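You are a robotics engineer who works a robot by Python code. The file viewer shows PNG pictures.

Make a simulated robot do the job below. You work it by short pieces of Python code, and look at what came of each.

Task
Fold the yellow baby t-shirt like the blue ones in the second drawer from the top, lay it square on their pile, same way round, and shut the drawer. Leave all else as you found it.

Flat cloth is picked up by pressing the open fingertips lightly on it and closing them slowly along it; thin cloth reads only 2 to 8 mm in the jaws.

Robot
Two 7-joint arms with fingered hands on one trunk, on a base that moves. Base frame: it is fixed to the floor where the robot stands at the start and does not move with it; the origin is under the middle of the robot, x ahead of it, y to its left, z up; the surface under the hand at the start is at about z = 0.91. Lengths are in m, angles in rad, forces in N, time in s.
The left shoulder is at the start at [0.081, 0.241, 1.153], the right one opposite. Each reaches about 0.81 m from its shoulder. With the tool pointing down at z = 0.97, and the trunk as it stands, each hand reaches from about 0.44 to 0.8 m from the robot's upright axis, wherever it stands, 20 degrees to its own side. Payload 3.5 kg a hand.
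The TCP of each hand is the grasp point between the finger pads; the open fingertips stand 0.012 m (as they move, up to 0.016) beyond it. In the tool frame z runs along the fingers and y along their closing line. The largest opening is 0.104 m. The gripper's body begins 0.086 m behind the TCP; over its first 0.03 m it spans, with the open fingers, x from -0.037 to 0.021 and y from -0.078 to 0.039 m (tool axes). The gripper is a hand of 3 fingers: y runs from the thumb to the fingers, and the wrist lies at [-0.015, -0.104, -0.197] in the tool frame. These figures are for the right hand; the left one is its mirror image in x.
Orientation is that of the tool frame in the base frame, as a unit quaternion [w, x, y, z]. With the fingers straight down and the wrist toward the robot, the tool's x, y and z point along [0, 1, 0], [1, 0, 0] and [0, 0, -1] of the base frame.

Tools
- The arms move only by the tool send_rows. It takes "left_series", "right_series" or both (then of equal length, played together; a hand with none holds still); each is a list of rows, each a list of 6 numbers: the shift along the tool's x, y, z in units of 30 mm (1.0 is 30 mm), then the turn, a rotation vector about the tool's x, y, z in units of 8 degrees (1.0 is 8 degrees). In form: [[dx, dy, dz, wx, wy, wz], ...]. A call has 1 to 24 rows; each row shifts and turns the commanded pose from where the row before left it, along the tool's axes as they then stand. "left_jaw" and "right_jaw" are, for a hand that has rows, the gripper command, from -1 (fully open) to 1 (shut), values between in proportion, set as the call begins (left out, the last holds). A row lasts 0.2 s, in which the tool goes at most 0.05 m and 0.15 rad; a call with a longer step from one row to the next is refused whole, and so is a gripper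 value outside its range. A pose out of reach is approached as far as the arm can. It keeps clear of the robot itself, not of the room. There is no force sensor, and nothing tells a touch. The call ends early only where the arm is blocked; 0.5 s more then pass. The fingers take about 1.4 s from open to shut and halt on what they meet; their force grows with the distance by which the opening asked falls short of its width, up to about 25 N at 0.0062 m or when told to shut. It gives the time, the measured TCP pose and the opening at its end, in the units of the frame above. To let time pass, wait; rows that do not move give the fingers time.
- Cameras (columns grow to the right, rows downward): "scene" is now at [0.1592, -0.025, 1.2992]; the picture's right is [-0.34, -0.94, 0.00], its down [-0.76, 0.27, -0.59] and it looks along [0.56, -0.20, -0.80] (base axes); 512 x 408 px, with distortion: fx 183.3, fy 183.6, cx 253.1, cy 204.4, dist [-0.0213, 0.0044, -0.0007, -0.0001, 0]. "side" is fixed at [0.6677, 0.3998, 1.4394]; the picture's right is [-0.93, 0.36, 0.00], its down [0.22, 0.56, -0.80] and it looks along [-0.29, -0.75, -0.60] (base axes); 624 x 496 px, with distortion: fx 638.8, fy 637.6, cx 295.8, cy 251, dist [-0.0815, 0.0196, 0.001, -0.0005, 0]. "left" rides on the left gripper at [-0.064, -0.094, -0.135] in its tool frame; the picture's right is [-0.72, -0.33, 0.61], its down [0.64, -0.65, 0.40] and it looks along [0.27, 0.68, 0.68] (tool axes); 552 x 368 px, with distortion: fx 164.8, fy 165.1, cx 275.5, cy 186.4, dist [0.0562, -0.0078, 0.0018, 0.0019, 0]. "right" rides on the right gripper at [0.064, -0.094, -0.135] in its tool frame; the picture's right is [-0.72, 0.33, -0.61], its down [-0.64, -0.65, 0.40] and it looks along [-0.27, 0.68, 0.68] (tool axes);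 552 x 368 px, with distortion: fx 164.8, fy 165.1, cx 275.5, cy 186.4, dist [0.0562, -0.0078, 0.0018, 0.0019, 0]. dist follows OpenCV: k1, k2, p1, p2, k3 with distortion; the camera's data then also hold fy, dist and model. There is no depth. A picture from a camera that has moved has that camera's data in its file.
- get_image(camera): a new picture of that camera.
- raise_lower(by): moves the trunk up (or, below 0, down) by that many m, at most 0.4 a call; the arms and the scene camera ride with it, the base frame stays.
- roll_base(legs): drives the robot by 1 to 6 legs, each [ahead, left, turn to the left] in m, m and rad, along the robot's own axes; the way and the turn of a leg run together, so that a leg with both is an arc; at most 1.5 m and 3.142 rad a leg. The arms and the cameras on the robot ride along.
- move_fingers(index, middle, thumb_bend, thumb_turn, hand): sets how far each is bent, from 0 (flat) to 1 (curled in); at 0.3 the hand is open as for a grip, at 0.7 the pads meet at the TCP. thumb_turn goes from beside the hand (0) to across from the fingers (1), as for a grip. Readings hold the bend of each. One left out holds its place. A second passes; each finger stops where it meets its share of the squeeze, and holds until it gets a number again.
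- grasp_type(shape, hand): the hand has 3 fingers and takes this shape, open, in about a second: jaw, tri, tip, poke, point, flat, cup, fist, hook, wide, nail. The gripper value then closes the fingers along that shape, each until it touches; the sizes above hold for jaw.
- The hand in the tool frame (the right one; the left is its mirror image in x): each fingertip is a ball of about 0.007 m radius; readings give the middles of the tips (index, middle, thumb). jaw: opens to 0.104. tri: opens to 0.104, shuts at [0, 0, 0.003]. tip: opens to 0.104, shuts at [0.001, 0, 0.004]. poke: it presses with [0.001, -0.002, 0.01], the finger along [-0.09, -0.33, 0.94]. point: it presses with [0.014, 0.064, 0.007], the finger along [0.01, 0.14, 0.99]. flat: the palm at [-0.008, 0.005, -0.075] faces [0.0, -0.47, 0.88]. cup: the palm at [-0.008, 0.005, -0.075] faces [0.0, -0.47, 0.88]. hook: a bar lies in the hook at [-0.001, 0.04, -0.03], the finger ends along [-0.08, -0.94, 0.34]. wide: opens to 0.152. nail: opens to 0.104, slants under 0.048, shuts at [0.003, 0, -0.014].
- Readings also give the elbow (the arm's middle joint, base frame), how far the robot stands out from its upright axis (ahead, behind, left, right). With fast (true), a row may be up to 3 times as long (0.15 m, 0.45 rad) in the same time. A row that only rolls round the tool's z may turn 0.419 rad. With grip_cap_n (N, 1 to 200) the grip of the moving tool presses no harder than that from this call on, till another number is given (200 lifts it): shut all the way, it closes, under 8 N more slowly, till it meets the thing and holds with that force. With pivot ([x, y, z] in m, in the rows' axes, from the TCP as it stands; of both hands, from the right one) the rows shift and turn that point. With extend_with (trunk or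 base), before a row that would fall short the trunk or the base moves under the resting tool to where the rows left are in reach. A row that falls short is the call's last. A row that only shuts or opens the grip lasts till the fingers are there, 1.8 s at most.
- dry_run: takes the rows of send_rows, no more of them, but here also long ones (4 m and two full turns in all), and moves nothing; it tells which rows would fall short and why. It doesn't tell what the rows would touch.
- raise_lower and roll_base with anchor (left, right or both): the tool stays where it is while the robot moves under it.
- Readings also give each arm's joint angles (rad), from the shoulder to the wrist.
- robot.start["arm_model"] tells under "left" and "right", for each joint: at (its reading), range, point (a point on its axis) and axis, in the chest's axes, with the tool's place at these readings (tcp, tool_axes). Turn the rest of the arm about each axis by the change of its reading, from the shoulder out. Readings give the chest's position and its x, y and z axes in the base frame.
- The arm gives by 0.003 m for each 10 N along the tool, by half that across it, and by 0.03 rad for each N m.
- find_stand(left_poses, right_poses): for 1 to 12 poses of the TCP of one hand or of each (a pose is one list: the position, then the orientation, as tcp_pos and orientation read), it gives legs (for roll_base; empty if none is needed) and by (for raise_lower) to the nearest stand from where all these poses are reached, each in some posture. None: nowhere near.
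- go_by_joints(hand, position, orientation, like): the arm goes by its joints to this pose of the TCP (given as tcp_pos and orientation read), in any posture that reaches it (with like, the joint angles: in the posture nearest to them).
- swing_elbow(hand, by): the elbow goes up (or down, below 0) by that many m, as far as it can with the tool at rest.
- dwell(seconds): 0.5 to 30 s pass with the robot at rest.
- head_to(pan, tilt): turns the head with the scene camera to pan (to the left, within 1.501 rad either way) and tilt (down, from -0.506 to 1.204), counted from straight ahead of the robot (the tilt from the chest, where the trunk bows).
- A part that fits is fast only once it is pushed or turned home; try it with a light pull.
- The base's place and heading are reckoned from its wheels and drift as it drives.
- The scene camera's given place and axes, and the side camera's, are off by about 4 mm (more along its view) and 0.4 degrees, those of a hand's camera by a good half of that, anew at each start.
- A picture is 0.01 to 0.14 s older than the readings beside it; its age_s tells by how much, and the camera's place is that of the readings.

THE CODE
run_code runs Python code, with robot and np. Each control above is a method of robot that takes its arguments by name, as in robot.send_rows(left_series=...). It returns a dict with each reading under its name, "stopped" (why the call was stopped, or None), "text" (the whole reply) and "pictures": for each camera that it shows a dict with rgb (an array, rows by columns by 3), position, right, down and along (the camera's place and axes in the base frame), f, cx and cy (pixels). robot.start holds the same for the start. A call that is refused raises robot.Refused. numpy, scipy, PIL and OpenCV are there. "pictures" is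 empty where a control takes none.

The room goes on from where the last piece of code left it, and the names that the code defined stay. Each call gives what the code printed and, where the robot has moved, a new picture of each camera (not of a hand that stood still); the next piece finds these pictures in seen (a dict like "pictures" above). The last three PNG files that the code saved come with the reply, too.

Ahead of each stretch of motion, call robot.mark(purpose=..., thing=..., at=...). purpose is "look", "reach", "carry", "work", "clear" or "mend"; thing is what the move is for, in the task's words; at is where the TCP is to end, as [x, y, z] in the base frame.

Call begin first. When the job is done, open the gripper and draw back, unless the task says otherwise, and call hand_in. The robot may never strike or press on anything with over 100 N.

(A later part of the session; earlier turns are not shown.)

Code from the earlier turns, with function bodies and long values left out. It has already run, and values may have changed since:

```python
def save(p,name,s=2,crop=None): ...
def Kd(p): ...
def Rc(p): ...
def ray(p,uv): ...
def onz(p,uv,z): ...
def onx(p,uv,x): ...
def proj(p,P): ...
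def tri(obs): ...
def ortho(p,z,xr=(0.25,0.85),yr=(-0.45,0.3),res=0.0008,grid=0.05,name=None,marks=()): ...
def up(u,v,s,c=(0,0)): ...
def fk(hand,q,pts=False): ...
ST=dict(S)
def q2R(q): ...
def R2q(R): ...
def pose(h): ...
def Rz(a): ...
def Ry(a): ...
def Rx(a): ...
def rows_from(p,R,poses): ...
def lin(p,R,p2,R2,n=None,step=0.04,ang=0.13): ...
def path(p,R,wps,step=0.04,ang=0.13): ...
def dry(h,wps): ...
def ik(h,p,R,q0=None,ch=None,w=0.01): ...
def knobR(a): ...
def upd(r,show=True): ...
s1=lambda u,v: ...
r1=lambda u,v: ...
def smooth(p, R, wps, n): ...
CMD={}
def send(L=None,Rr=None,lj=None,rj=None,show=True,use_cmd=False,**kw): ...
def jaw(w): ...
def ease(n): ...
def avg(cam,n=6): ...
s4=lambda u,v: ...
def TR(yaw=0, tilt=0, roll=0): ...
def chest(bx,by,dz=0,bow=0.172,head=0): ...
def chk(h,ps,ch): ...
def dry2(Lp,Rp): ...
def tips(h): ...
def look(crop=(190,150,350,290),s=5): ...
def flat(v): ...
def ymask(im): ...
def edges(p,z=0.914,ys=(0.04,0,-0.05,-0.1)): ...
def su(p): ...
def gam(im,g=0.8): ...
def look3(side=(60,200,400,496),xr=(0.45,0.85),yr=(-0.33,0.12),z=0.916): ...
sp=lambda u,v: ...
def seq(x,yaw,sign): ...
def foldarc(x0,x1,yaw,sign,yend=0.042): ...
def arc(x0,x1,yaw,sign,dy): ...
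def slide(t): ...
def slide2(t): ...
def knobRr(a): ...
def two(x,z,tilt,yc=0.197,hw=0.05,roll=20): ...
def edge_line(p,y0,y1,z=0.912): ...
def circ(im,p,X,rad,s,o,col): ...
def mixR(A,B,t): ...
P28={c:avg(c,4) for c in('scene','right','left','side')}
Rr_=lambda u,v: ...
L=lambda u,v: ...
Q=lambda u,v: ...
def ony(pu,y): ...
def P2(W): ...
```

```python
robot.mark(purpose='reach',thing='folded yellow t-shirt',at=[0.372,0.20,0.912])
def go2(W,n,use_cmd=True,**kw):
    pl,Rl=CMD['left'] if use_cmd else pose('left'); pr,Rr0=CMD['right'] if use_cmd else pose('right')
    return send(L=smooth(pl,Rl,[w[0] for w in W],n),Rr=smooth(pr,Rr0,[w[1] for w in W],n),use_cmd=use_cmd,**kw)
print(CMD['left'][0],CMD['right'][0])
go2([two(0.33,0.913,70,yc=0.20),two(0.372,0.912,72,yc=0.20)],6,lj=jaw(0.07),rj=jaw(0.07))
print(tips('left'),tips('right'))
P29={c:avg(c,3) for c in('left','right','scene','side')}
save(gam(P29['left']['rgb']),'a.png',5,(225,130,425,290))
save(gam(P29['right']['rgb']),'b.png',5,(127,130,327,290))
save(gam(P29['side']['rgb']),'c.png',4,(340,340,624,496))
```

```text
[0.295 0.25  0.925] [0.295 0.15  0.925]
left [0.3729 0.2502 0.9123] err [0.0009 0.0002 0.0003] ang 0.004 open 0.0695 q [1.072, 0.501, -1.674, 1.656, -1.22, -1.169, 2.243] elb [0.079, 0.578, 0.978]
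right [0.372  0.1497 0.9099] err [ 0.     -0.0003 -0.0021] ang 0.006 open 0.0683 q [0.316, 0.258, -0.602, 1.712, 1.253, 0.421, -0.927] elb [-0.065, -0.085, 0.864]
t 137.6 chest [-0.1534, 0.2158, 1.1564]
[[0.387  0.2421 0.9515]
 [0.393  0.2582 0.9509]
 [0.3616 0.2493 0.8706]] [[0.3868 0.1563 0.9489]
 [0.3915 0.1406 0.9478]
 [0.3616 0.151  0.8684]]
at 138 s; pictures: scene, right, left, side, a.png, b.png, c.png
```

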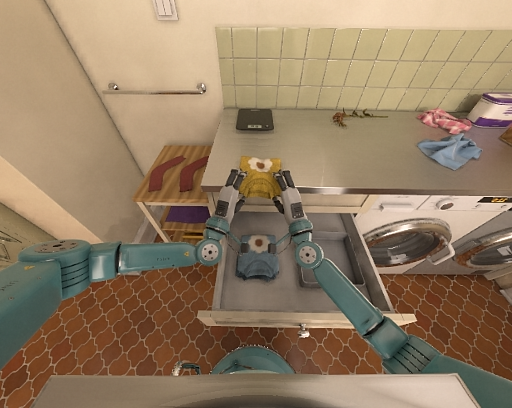

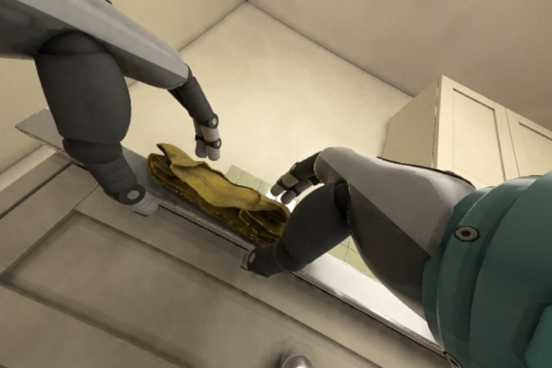

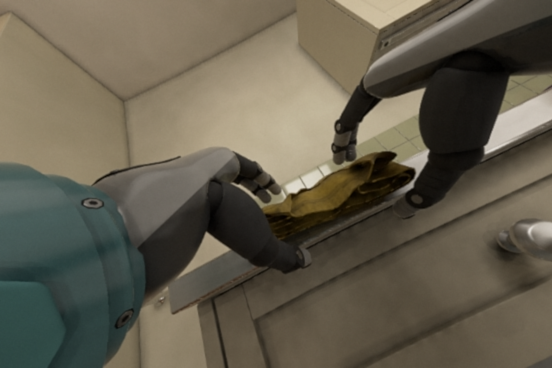

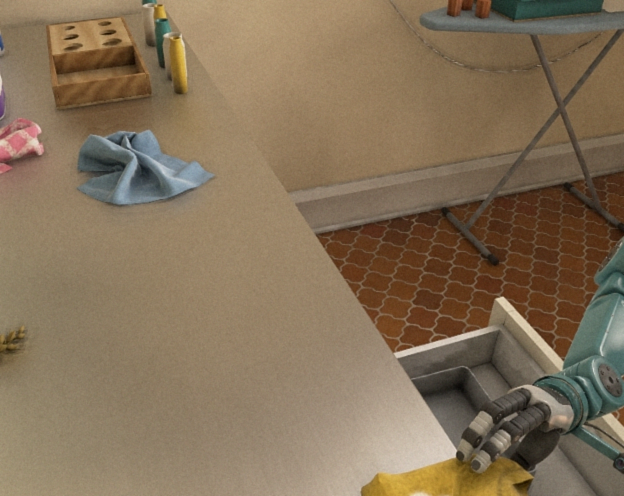

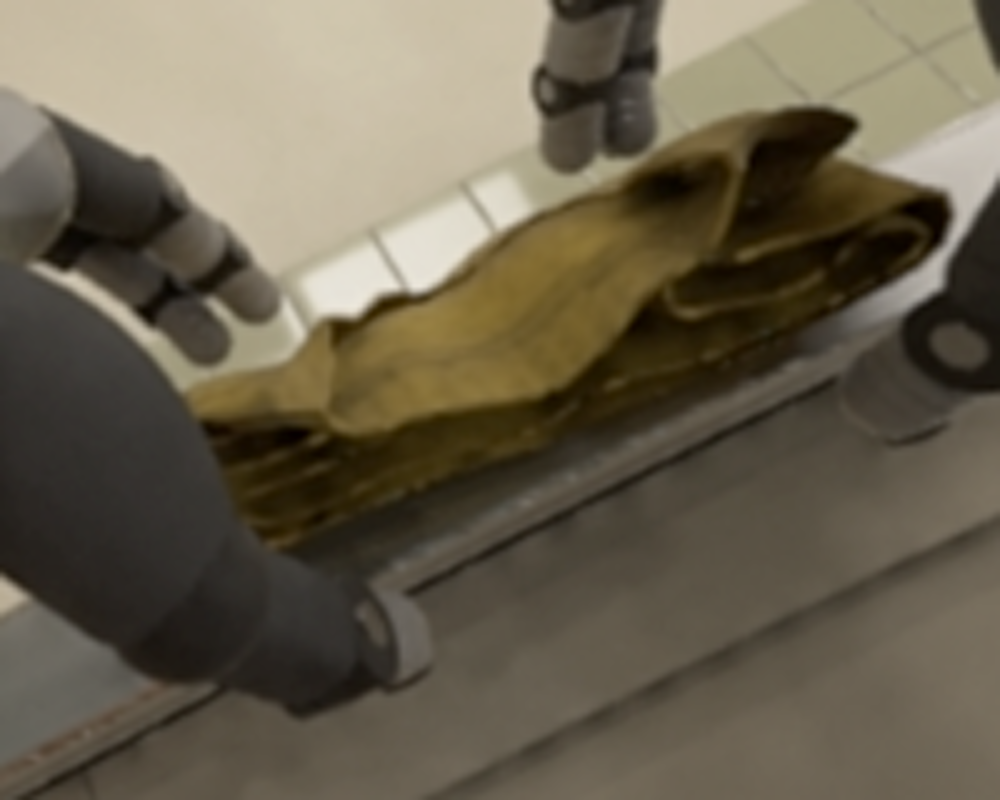

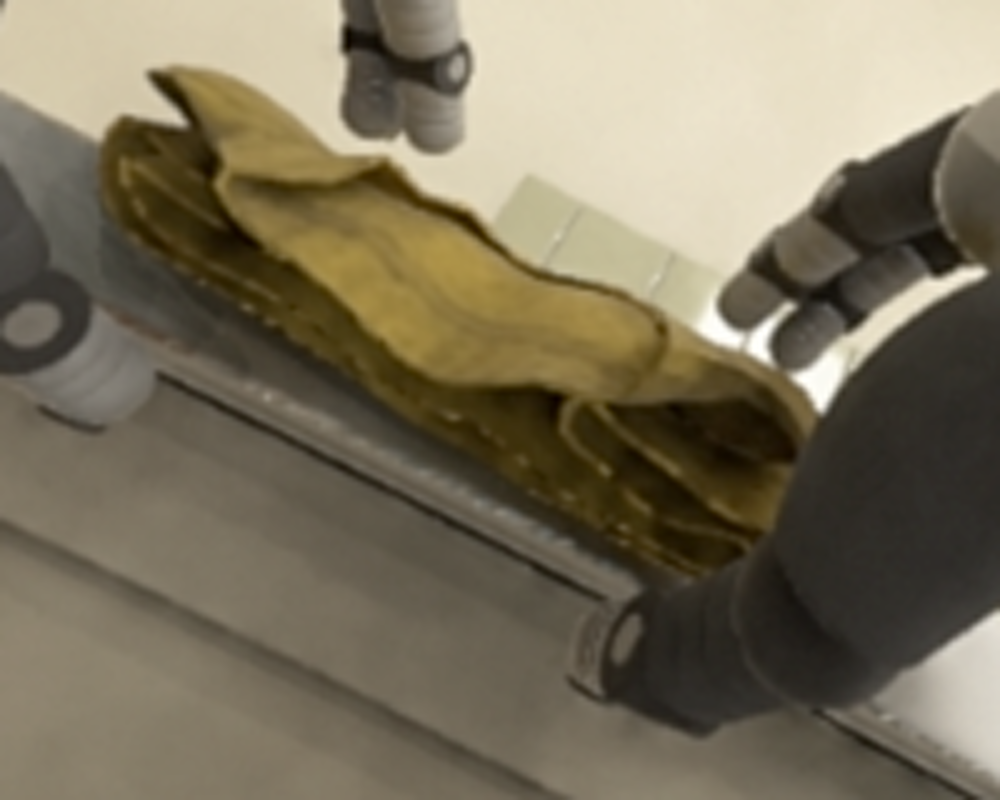

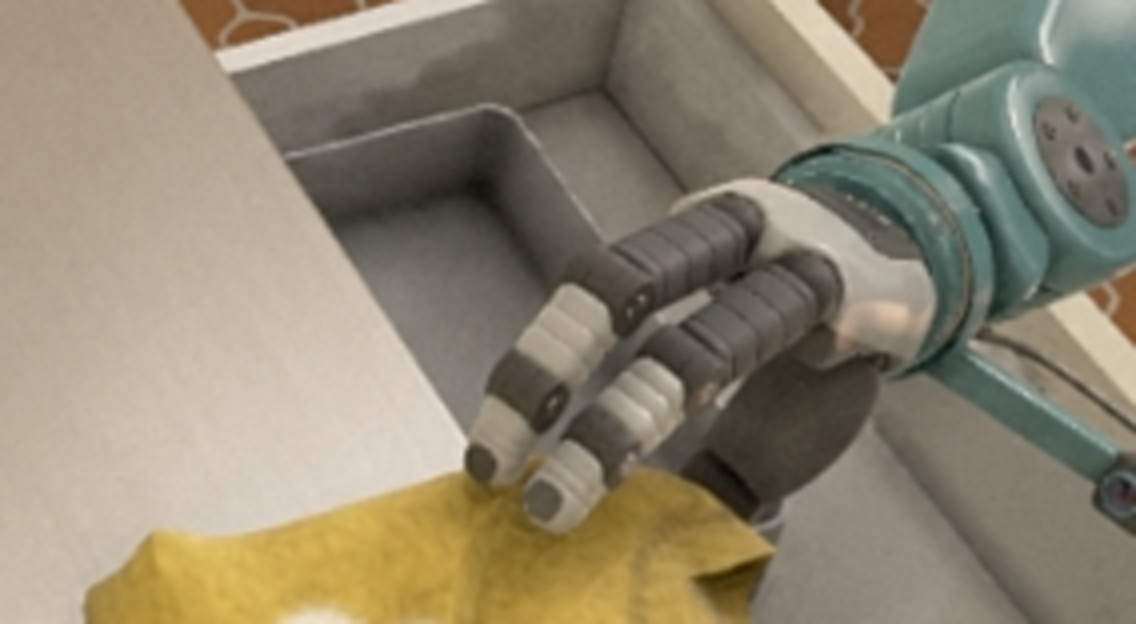

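```python
L2=lambda u,v:(P29['left'],up(u,v,5,(225,130)))
Q2=lambda u,v:(P29['right'],up(u,v,5,(127,130)))
def xz(a,b):
    o1,d1=ray(*a);o2,d2=ray(*b)
    t=np.linalg.solve(np.array([[d1[0],-d2[0]],[d1[2],-d2[2]]]),(o2-o1)[[0,2]])
    return np.round(o1+t[0]*d1,4),round(float((o2+t[1]*d2)[1]),4)
print('bevel L',xz(L(400,630),L2(420,555)),xz(L(750,460),L2(760,375)))
print('bevel R',xz(Q(200,400),Q2(150,330)),xz(Q(690,650),Q2(560,545)))
print('hem L',xz(L(300,640),L2(290,545)),xz(L(780,432),L2(780,335)),xz(L(868,368),L2(950,205)))
print('hem R',xz(Q(330,400),Q2(215,300)),xz(Q(750,665),Q2(690,575)),xz(Q(242,315),Q2(100,175)))
print('hem R corner',tri([L(868,368),L2(950,205)]),'hem L corner',tri([Q(242,315),Q2(100,175)]))
print('tips',tri([L2(720,250),Q2(620,398)]),tri([L2(330,425),Q2(220,185)]))
print('sleeve',tri([L2(668,295),Q2(563,420)]))
```

```text
bevel L (array([0.3946, 0.2271, 0.8826]), 0.2346) (array([0.3775, 0.1479, 0.883 ]), 0.1594)
bevel R (array([0.3732, 0.2763, 0.8807]), 0.2557) (array([0.3781, 0.168 , 0.8798]), 0.1692)
hem L (array([0.3652, 0.2471, 0.8925]), 0.2566) (array([0.3642, 0.1448, 0.8866]), 0.158) (array([0.347 , 0.1319, 0.8913]), 0.1311)
hem R (array([0.3767, 0.2568, 0.8911]), 0.2519) (array([0.3618, 0.1563, 0.8844]), 0.1453) (array([0.3588, 0.2731, 0.899 ]), 0.273)
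hem R corner (array([0.3456, 0.1324, 0.8913]), [0.0002, 0.0002]) hem L corner (array([0.3589, 0.2731, 0.899 ]), [0.0, 0.0])
tips (array([0.3338, 0.1719, 0.8995]), [0.0009, 0.0009]) (array([0.3286, 0.2396, 0.9   ]), [0.0003, 0.0003])
sleeve (array([0.3435, 0.1787, 0.8964]), [0.0014, 0.0014])
at 138 s; pictures: none, as the robot has not moved
```

```python
robot.mark(purpose='reach',thing='folded yellow t-shirt',at=[0.365,0.20,0.935])
RL72=TR(0,72,-20);RR72=TR(0,72,20)
Lp=[(np.array([x,0.25,z]),RL72) for x,z in((0.373,0.913),(0.3735,0.915),(0.3735,0.918),(0.371,0.923),(0.368,0.929),(0.366,0.934))]
Rp=[(np.array([x,0.15,z]),RR72) for x,z in((0.373,0.912),(0.3735,0.913),(0.372,0.916),(0.368,0.922),(0.365,0.929),(0.364,0.936))]
send(L=Lp,Rr=Rp,lj=jaw(0.046),rj=jaw(0.046),use_cmd=True)
print(tips('left'),tips('right'))
P30={c:avg(c,3) for c in('left','right','scene','side')}
save(gam(P30['left']['rgb']),'a.png',5,(235,120,435,280))
save(gam(P30['right']['rgb']),'b.png',5,(117,120,317,280))
save(gam(P30['side']['rgb']),'c.png',4,(340,340,624,496))
```

```text
left [0.3675 0.2502 0.9335] err [ 0.0015  0.0002 -0.0005] ang 0.004 open 0.0454 q [1.086, 0.531, -1.649, 1.745, -1.178, -1.162, 2.171] elb [0.079, 0.587, 0.984]
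right [0.364  0.1501 0.9334] err [ 0.      0.0001 -0.0026] ang 0.005 open 0.0456 q [0.257, 0.195, -0.51, 1.817, 1.344, 0.305, -1.094] elb [-0.08, -0.069, 0.858]
t 139.3 chest [-0.1533, 0.2157, 1.1564]
[[0.3784 0.243  0.9613]
 [0.385  0.2588 0.9595]
 [0.3601 0.2485 0.9024]] [[0.3751 0.1575 0.9607]
 [0.3802 0.1405 0.959 ]
 [0.3568 0.1514 0.9033]]
at 139 s; pictures: scene, right, left, side, a.png, b.png, c.png
```

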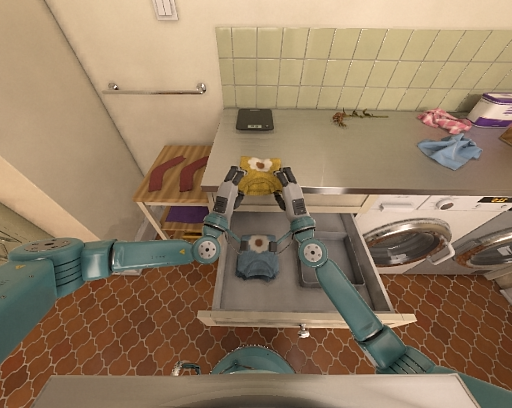

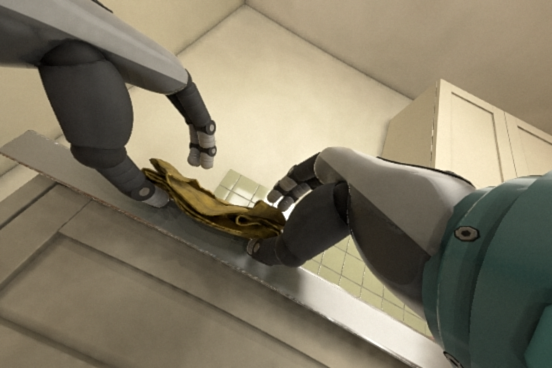

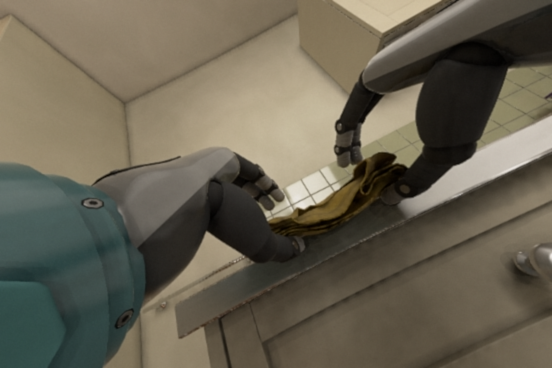

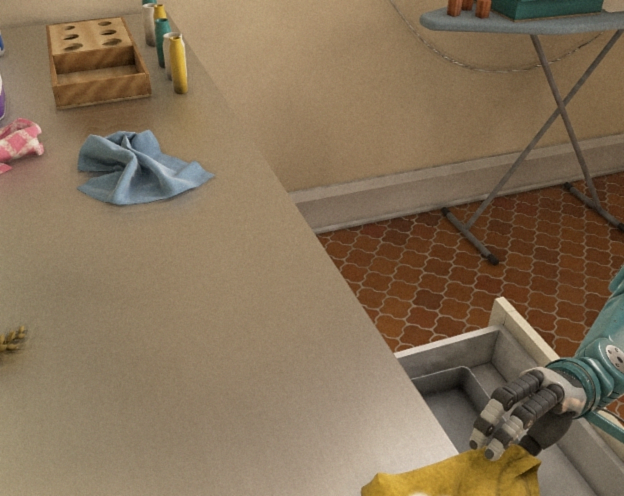

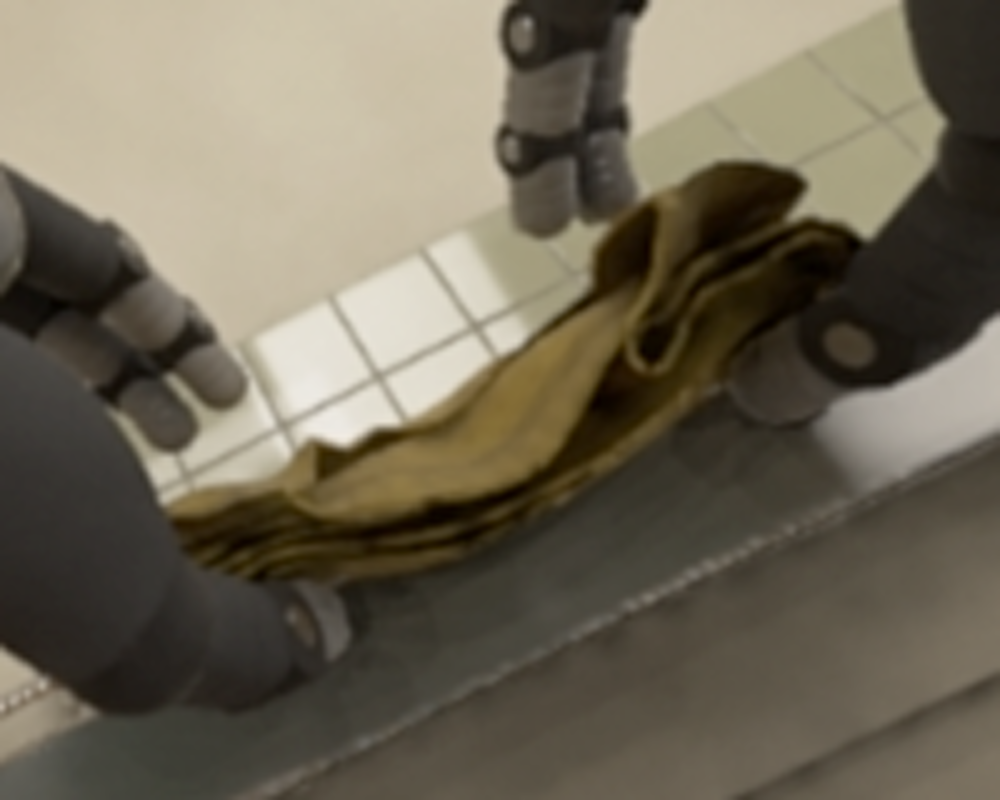

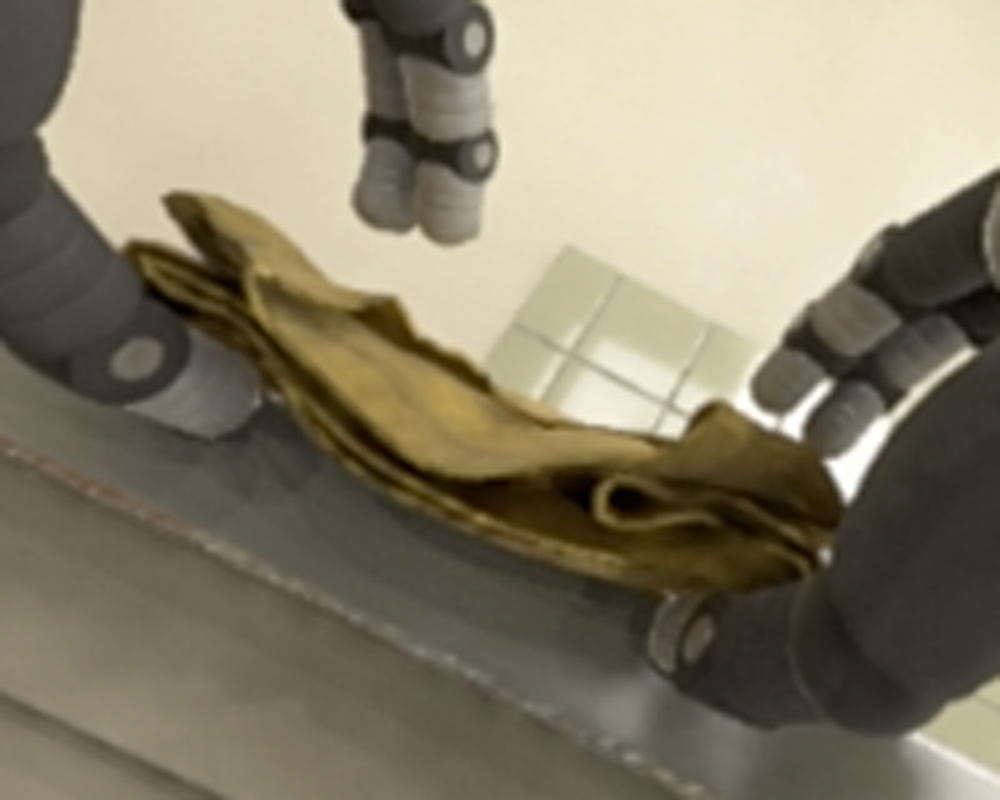

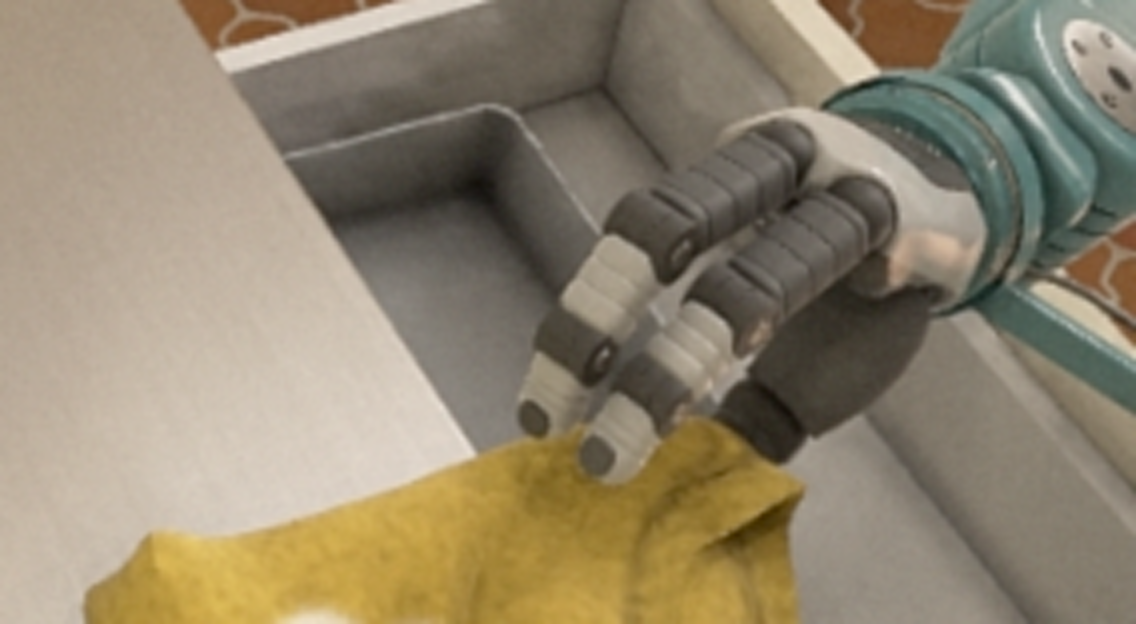

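```python
Lp=[(np.array([x,0.25,z]),RL72) for x,z in((0.367,0.934),(0.369,0.934),(0.371,0.934),(0.372,0.934),(0.372,0.934),(0.372,0.934))]
Rp=[(np.array([x,0.15,z]),RR72) for x,z in((0.365,0.936),(0.366,0.936),(0.367,0.936),(0.368,0.936),(0.368,0.936),(0.368,0.936))]
send(L=Lp,Rr=Rp,lj=1,rj=1,use_cmd=True,grip_cap_n=7.5)
print(tips('left'),tips('right'))
P31={c:avg(c,3) for c in('left','right','scene','side')}
save(gam(P31['left']['rgb']),'a.png',5,(235,120,435,280))
save(gam(P31['right']['rgb']),'b.png',5,(117,120,317,280))
save(gam(P31['side']['rgb']),'c.png',4,(340,340,624,496))
```

```text
left [0.3732 0.25   0.9339] err [ 0.0012  0.     -0.0001] ang 0.004 open 0.0 q [1.091, 0.525, -1.644, 1.726, -1.176, -1.15, 2.183] elb [0.08, 0.585, 0.984]
right [0.3685 0.1502 0.9336] err [ 0.0005  0.0002 -0.0024] ang 0.006 open 0.0 q [0.272, 0.195, -0.511, 1.801, 1.342, 0.305, -1.086] elb [-0.076, -0.069, 0.858]
t 141.8 chest [-0.1534, 0.2158, 1.1564]
[[0.3763 0.2426 0.9369]
 [0.384  0.2598 0.9345]
 [0.3731 0.2478 0.9179]] [[0.3711 0.157  0.9359]
 [0.3766 0.1413 0.9362]
 [0.3669 0.1512 0.9169]]
at 142 s; pictures: scene, right, left, side, a.png, b.png, c.png
```

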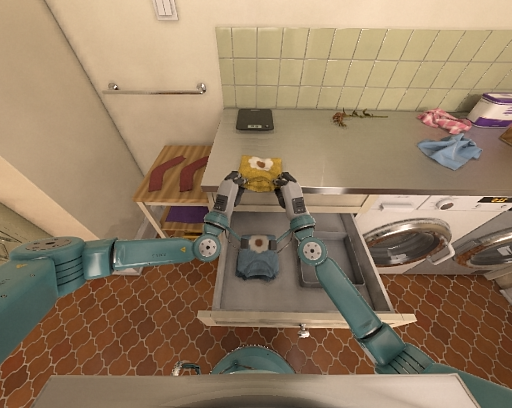

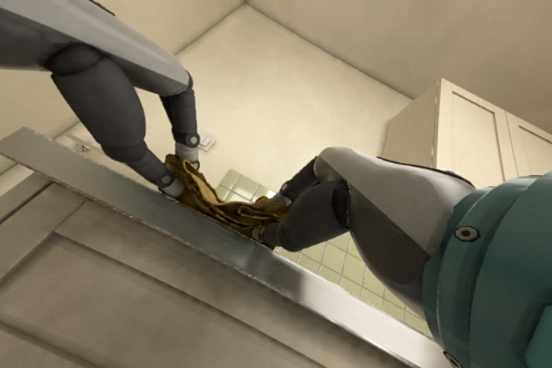

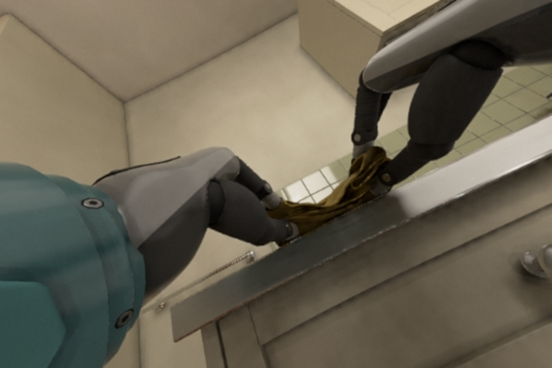

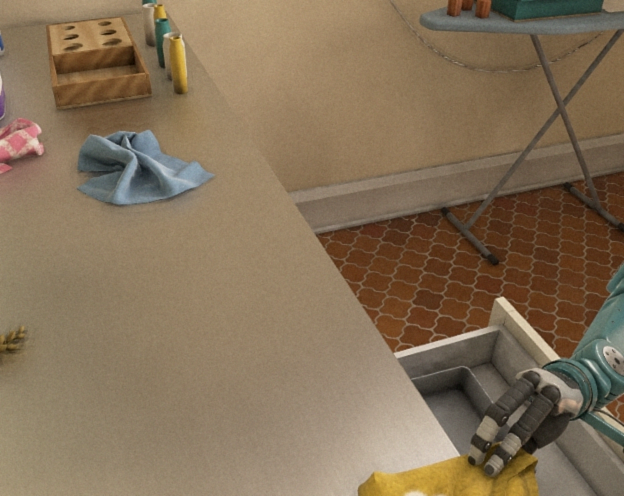

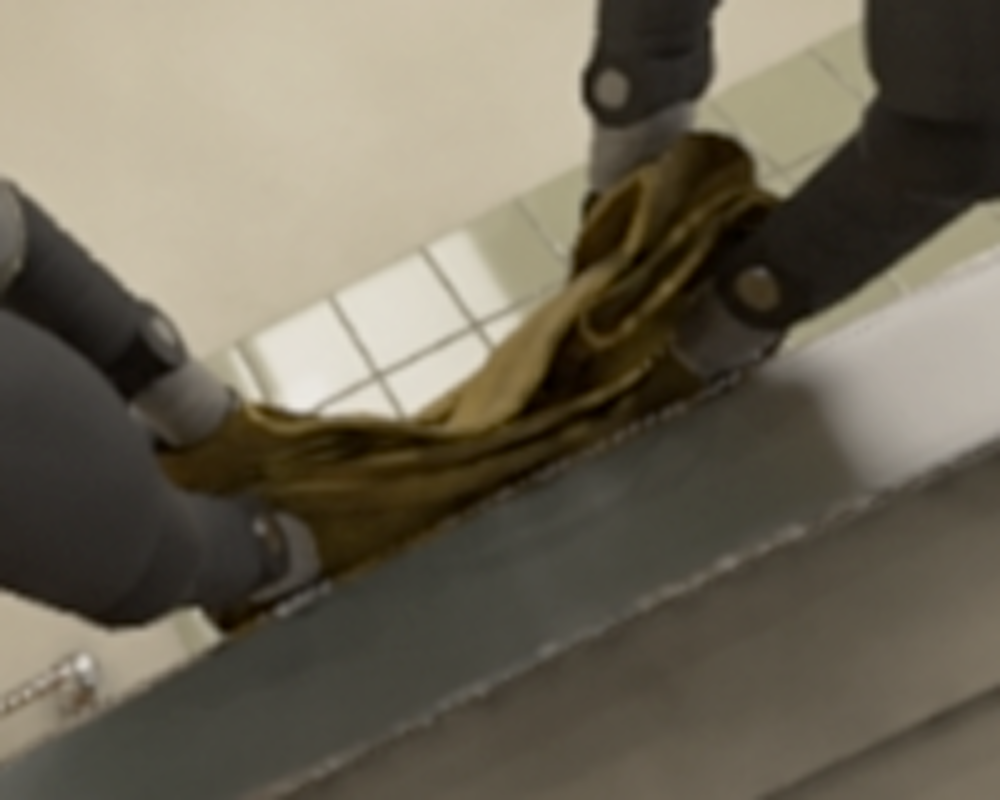

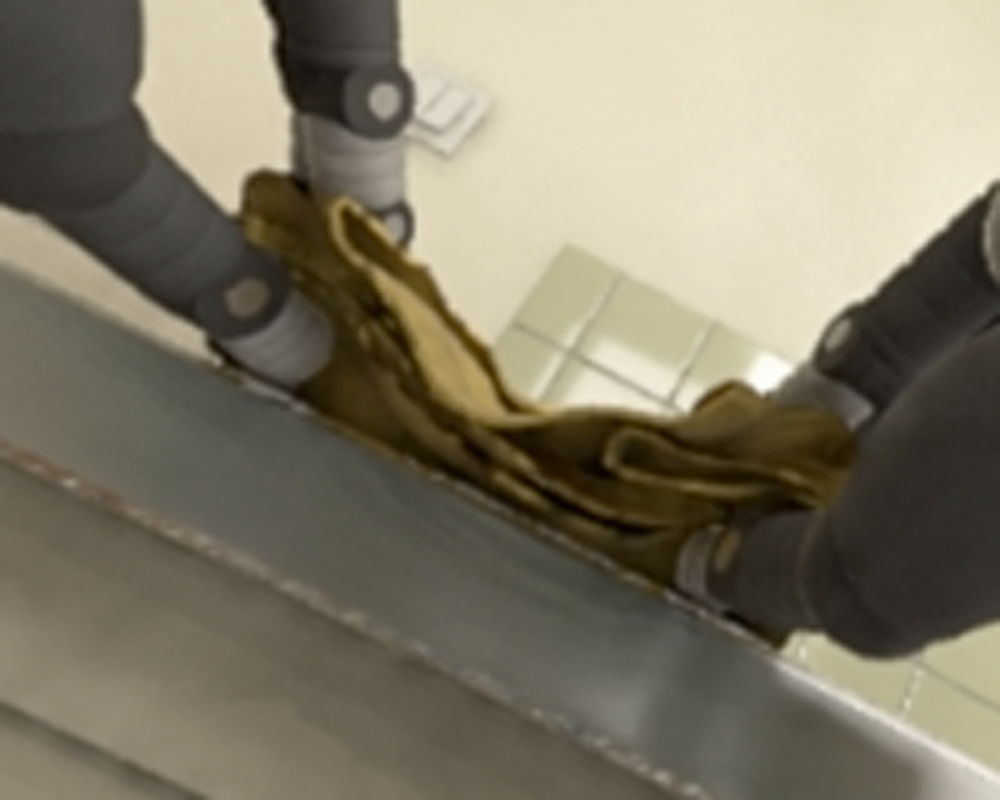

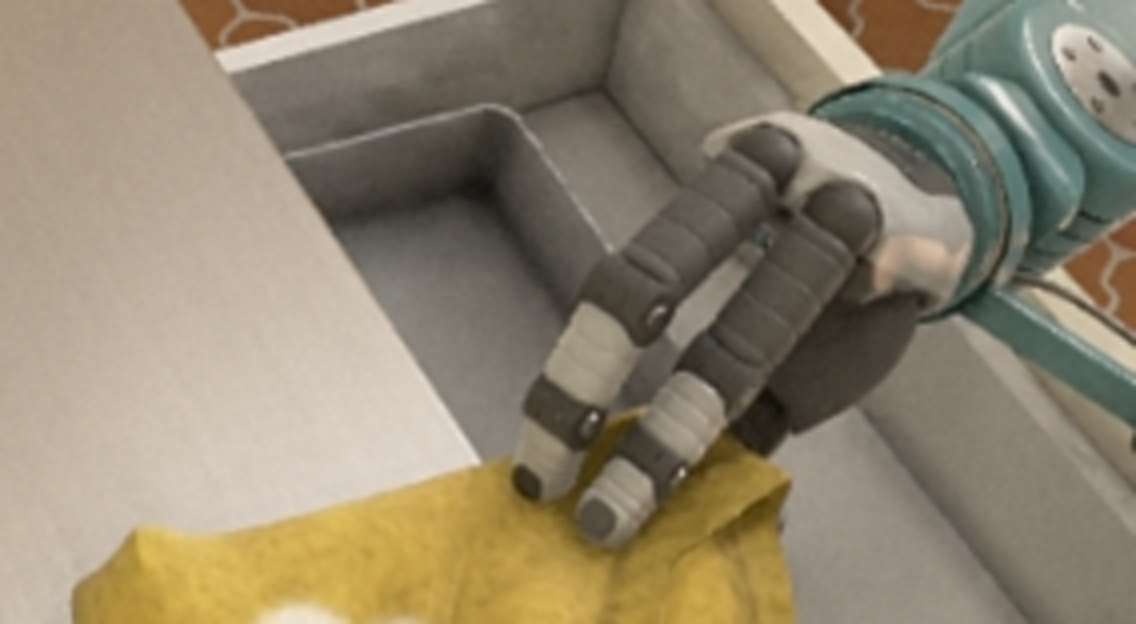

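```python
robot.mark(purpose='carry',thing='folded yellow t-shirt',at=[0.22,0.20,0.675])
HW=0.051
T=lambda x,z,t,yc=0.20:two(x,z,t,yc=yc,hw=HW)
go2([T(0.362,0.965,69),T(0.33,1.01,62)],8,lj=1,rj=1,grip_cap_n=20)
print(tips('left'),tips('right'))
P32={c:avg(c,3) for c in('left','right','scene','side')}
save(gam(P32['left']['rgb']),'a.png',4,(215,130,455,368))
save(gam(P32['right']['rgb']),'b.png',4,(97,130,337,368))
save(gam(P32['scene']['rgb']),'c.png',6,(190,120,340,270))
```

```text
left [0.331  0.2513 1.0101] err [0.001  0.0003 0.0001] ang 0.004 open 0.0 q [1.206, 0.635, -1.559, 2.164, -0.73, -1.223, 1.815] elb [0.0859, 0.614, 1.0199]
right [0.3304 0.1493 1.0076] err [ 0.0004  0.0003 -0.0024] ang 0.006 open 0.0 q [0.41, 0.387, -0.67, 2.224, 2.473, 0.728, -2.032] elb [-0.041, -0.121, 0.88]
t 143.9 chest [-0.1531, 0.2158, 1.1557]
[[0.3349 0.2442 1.0119]
 [0.3396 0.2581 1.0108]
 [0.328  0.2488 0.9969]] [[0.3333 0.1561 1.0094]
 [0.3388 0.1403 1.0067]
 [0.3274 0.1508 0.9921]]
at 144 s; pictures: scene, right, left, side, a.png, b.png, c.png
```

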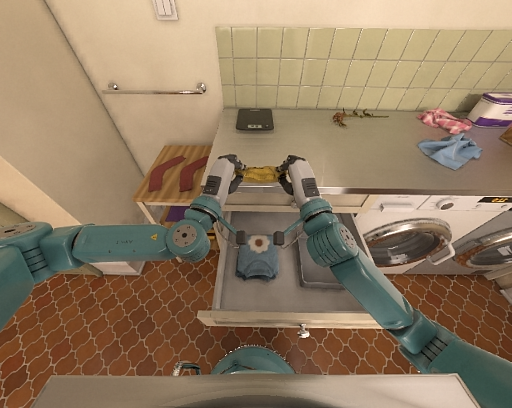

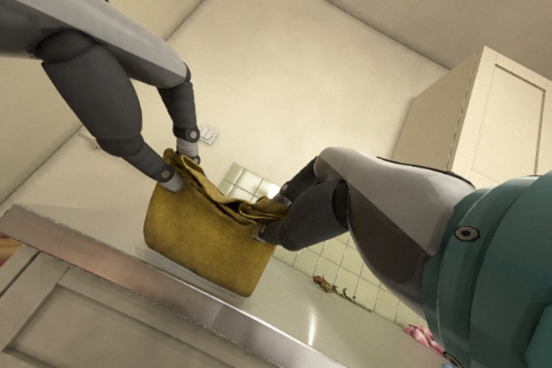

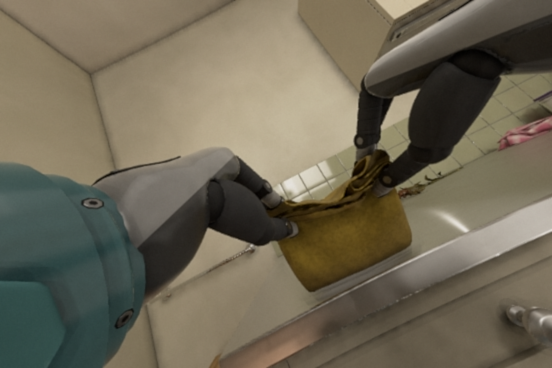

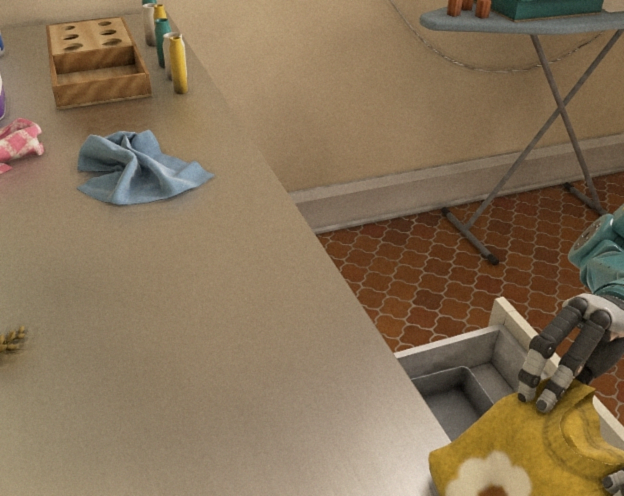

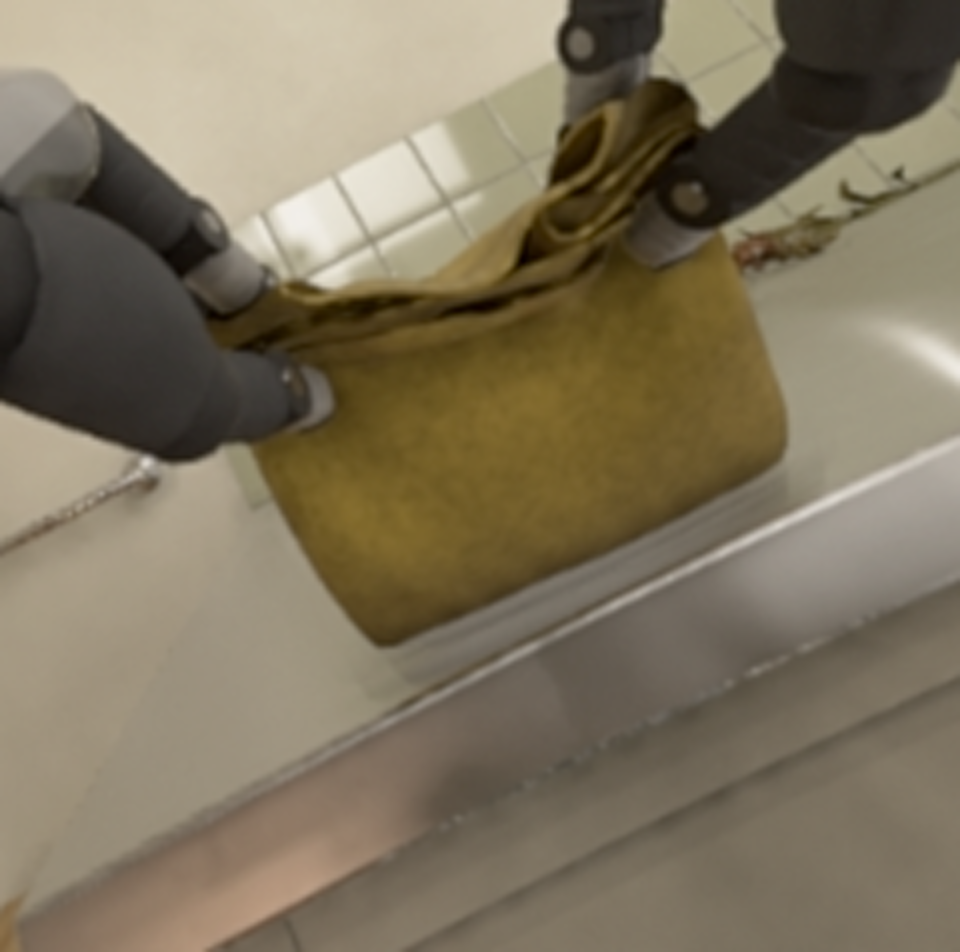

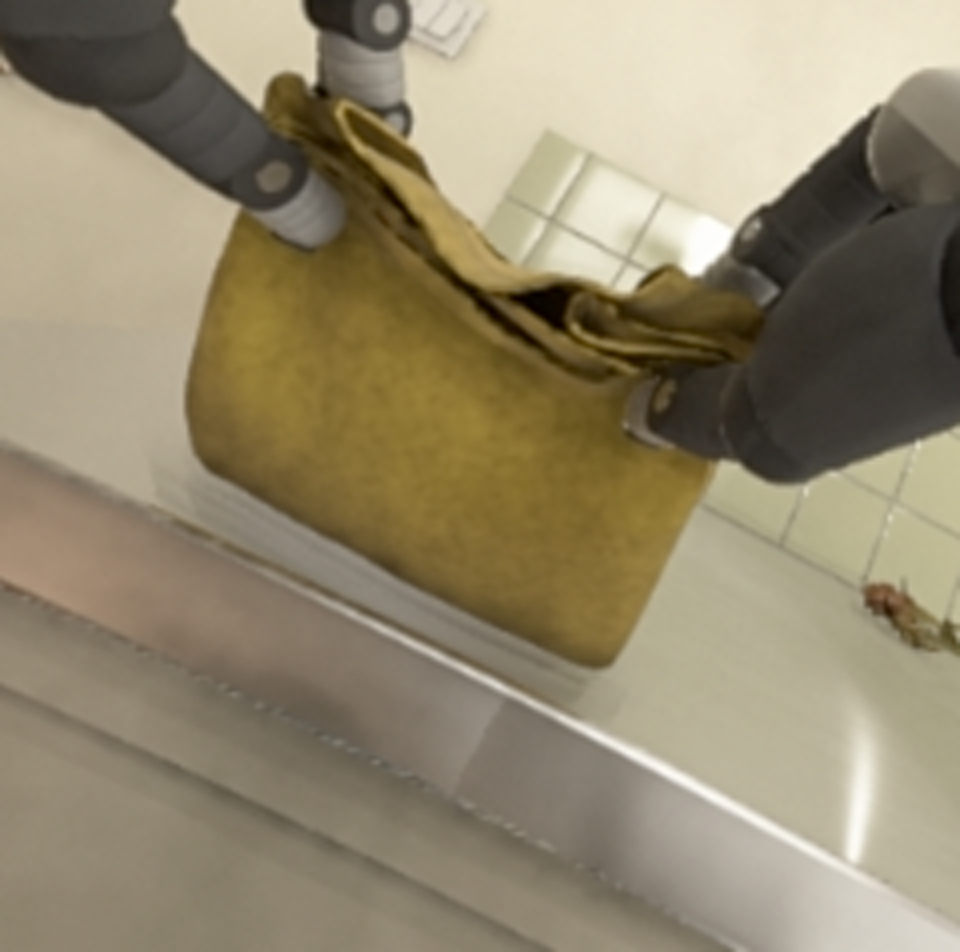

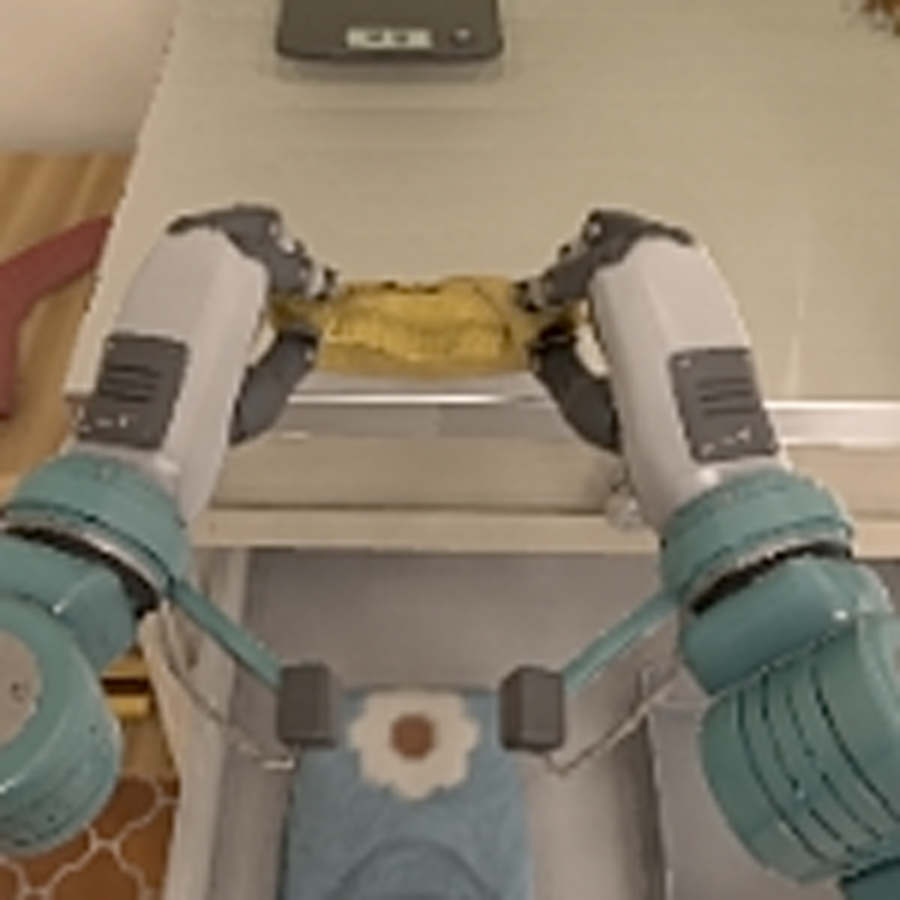

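```python
W=[T(0.295,1.005,60),T(0.275,0.97,57),T(0.28,0.915,51),T(0.29,0.86,45)]
txt=dry2(*P2(W)); print(txt.split('\n')[0])
if txt.startswith('every row'):
    go2(W,14)
    print(tips('left'),tips('right'))
    P33={c:avg(c,3) for c in('left','right','scene','side')}
    save(gam(P33['left']['rgb']),'a.png',3.5,(215,130,525,368))
    save(gam(P33['right']['rgb']),'b.png',3.5,(27,130,337,368))
    save(gam(P33['scene']['rgb']),'c.png',6,(185,160,335,310))
```

```text
every row is in reach
left [0.2915 0.2512 0.86  ] err [0.0015 0.0002 0.    ] ang 0.006 open 0.0 q [1.018, 0.611, -1.672, 2.046, -0.724, -1.208, 1.948] elb [0.058, 0.608, 0.976]
right [0.2903 0.1495 0.8577] err [ 0.0003  0.0005 -0.0023] ang 0.006 open 0.0 q [0.175, 0.394, -0.693, 2.098, 2.416, 0.674, -1.906] elb [-0.107, -0.123, 0.867]
t 147.3 chest [-0.1533, 0.2158, 1.1562]
[[0.2958 0.2441 0.8605]
 [0.2999 0.258  0.8582]
 [0.2847 0.2487 0.8482]] [[0.2936 0.1563 0.8586]
 [0.2981 0.1405 0.8544]
 [0.283  0.1511 0.8437]]
at 147 s; pictures: scene, right, left, side, a.png, b.png, c.png
```

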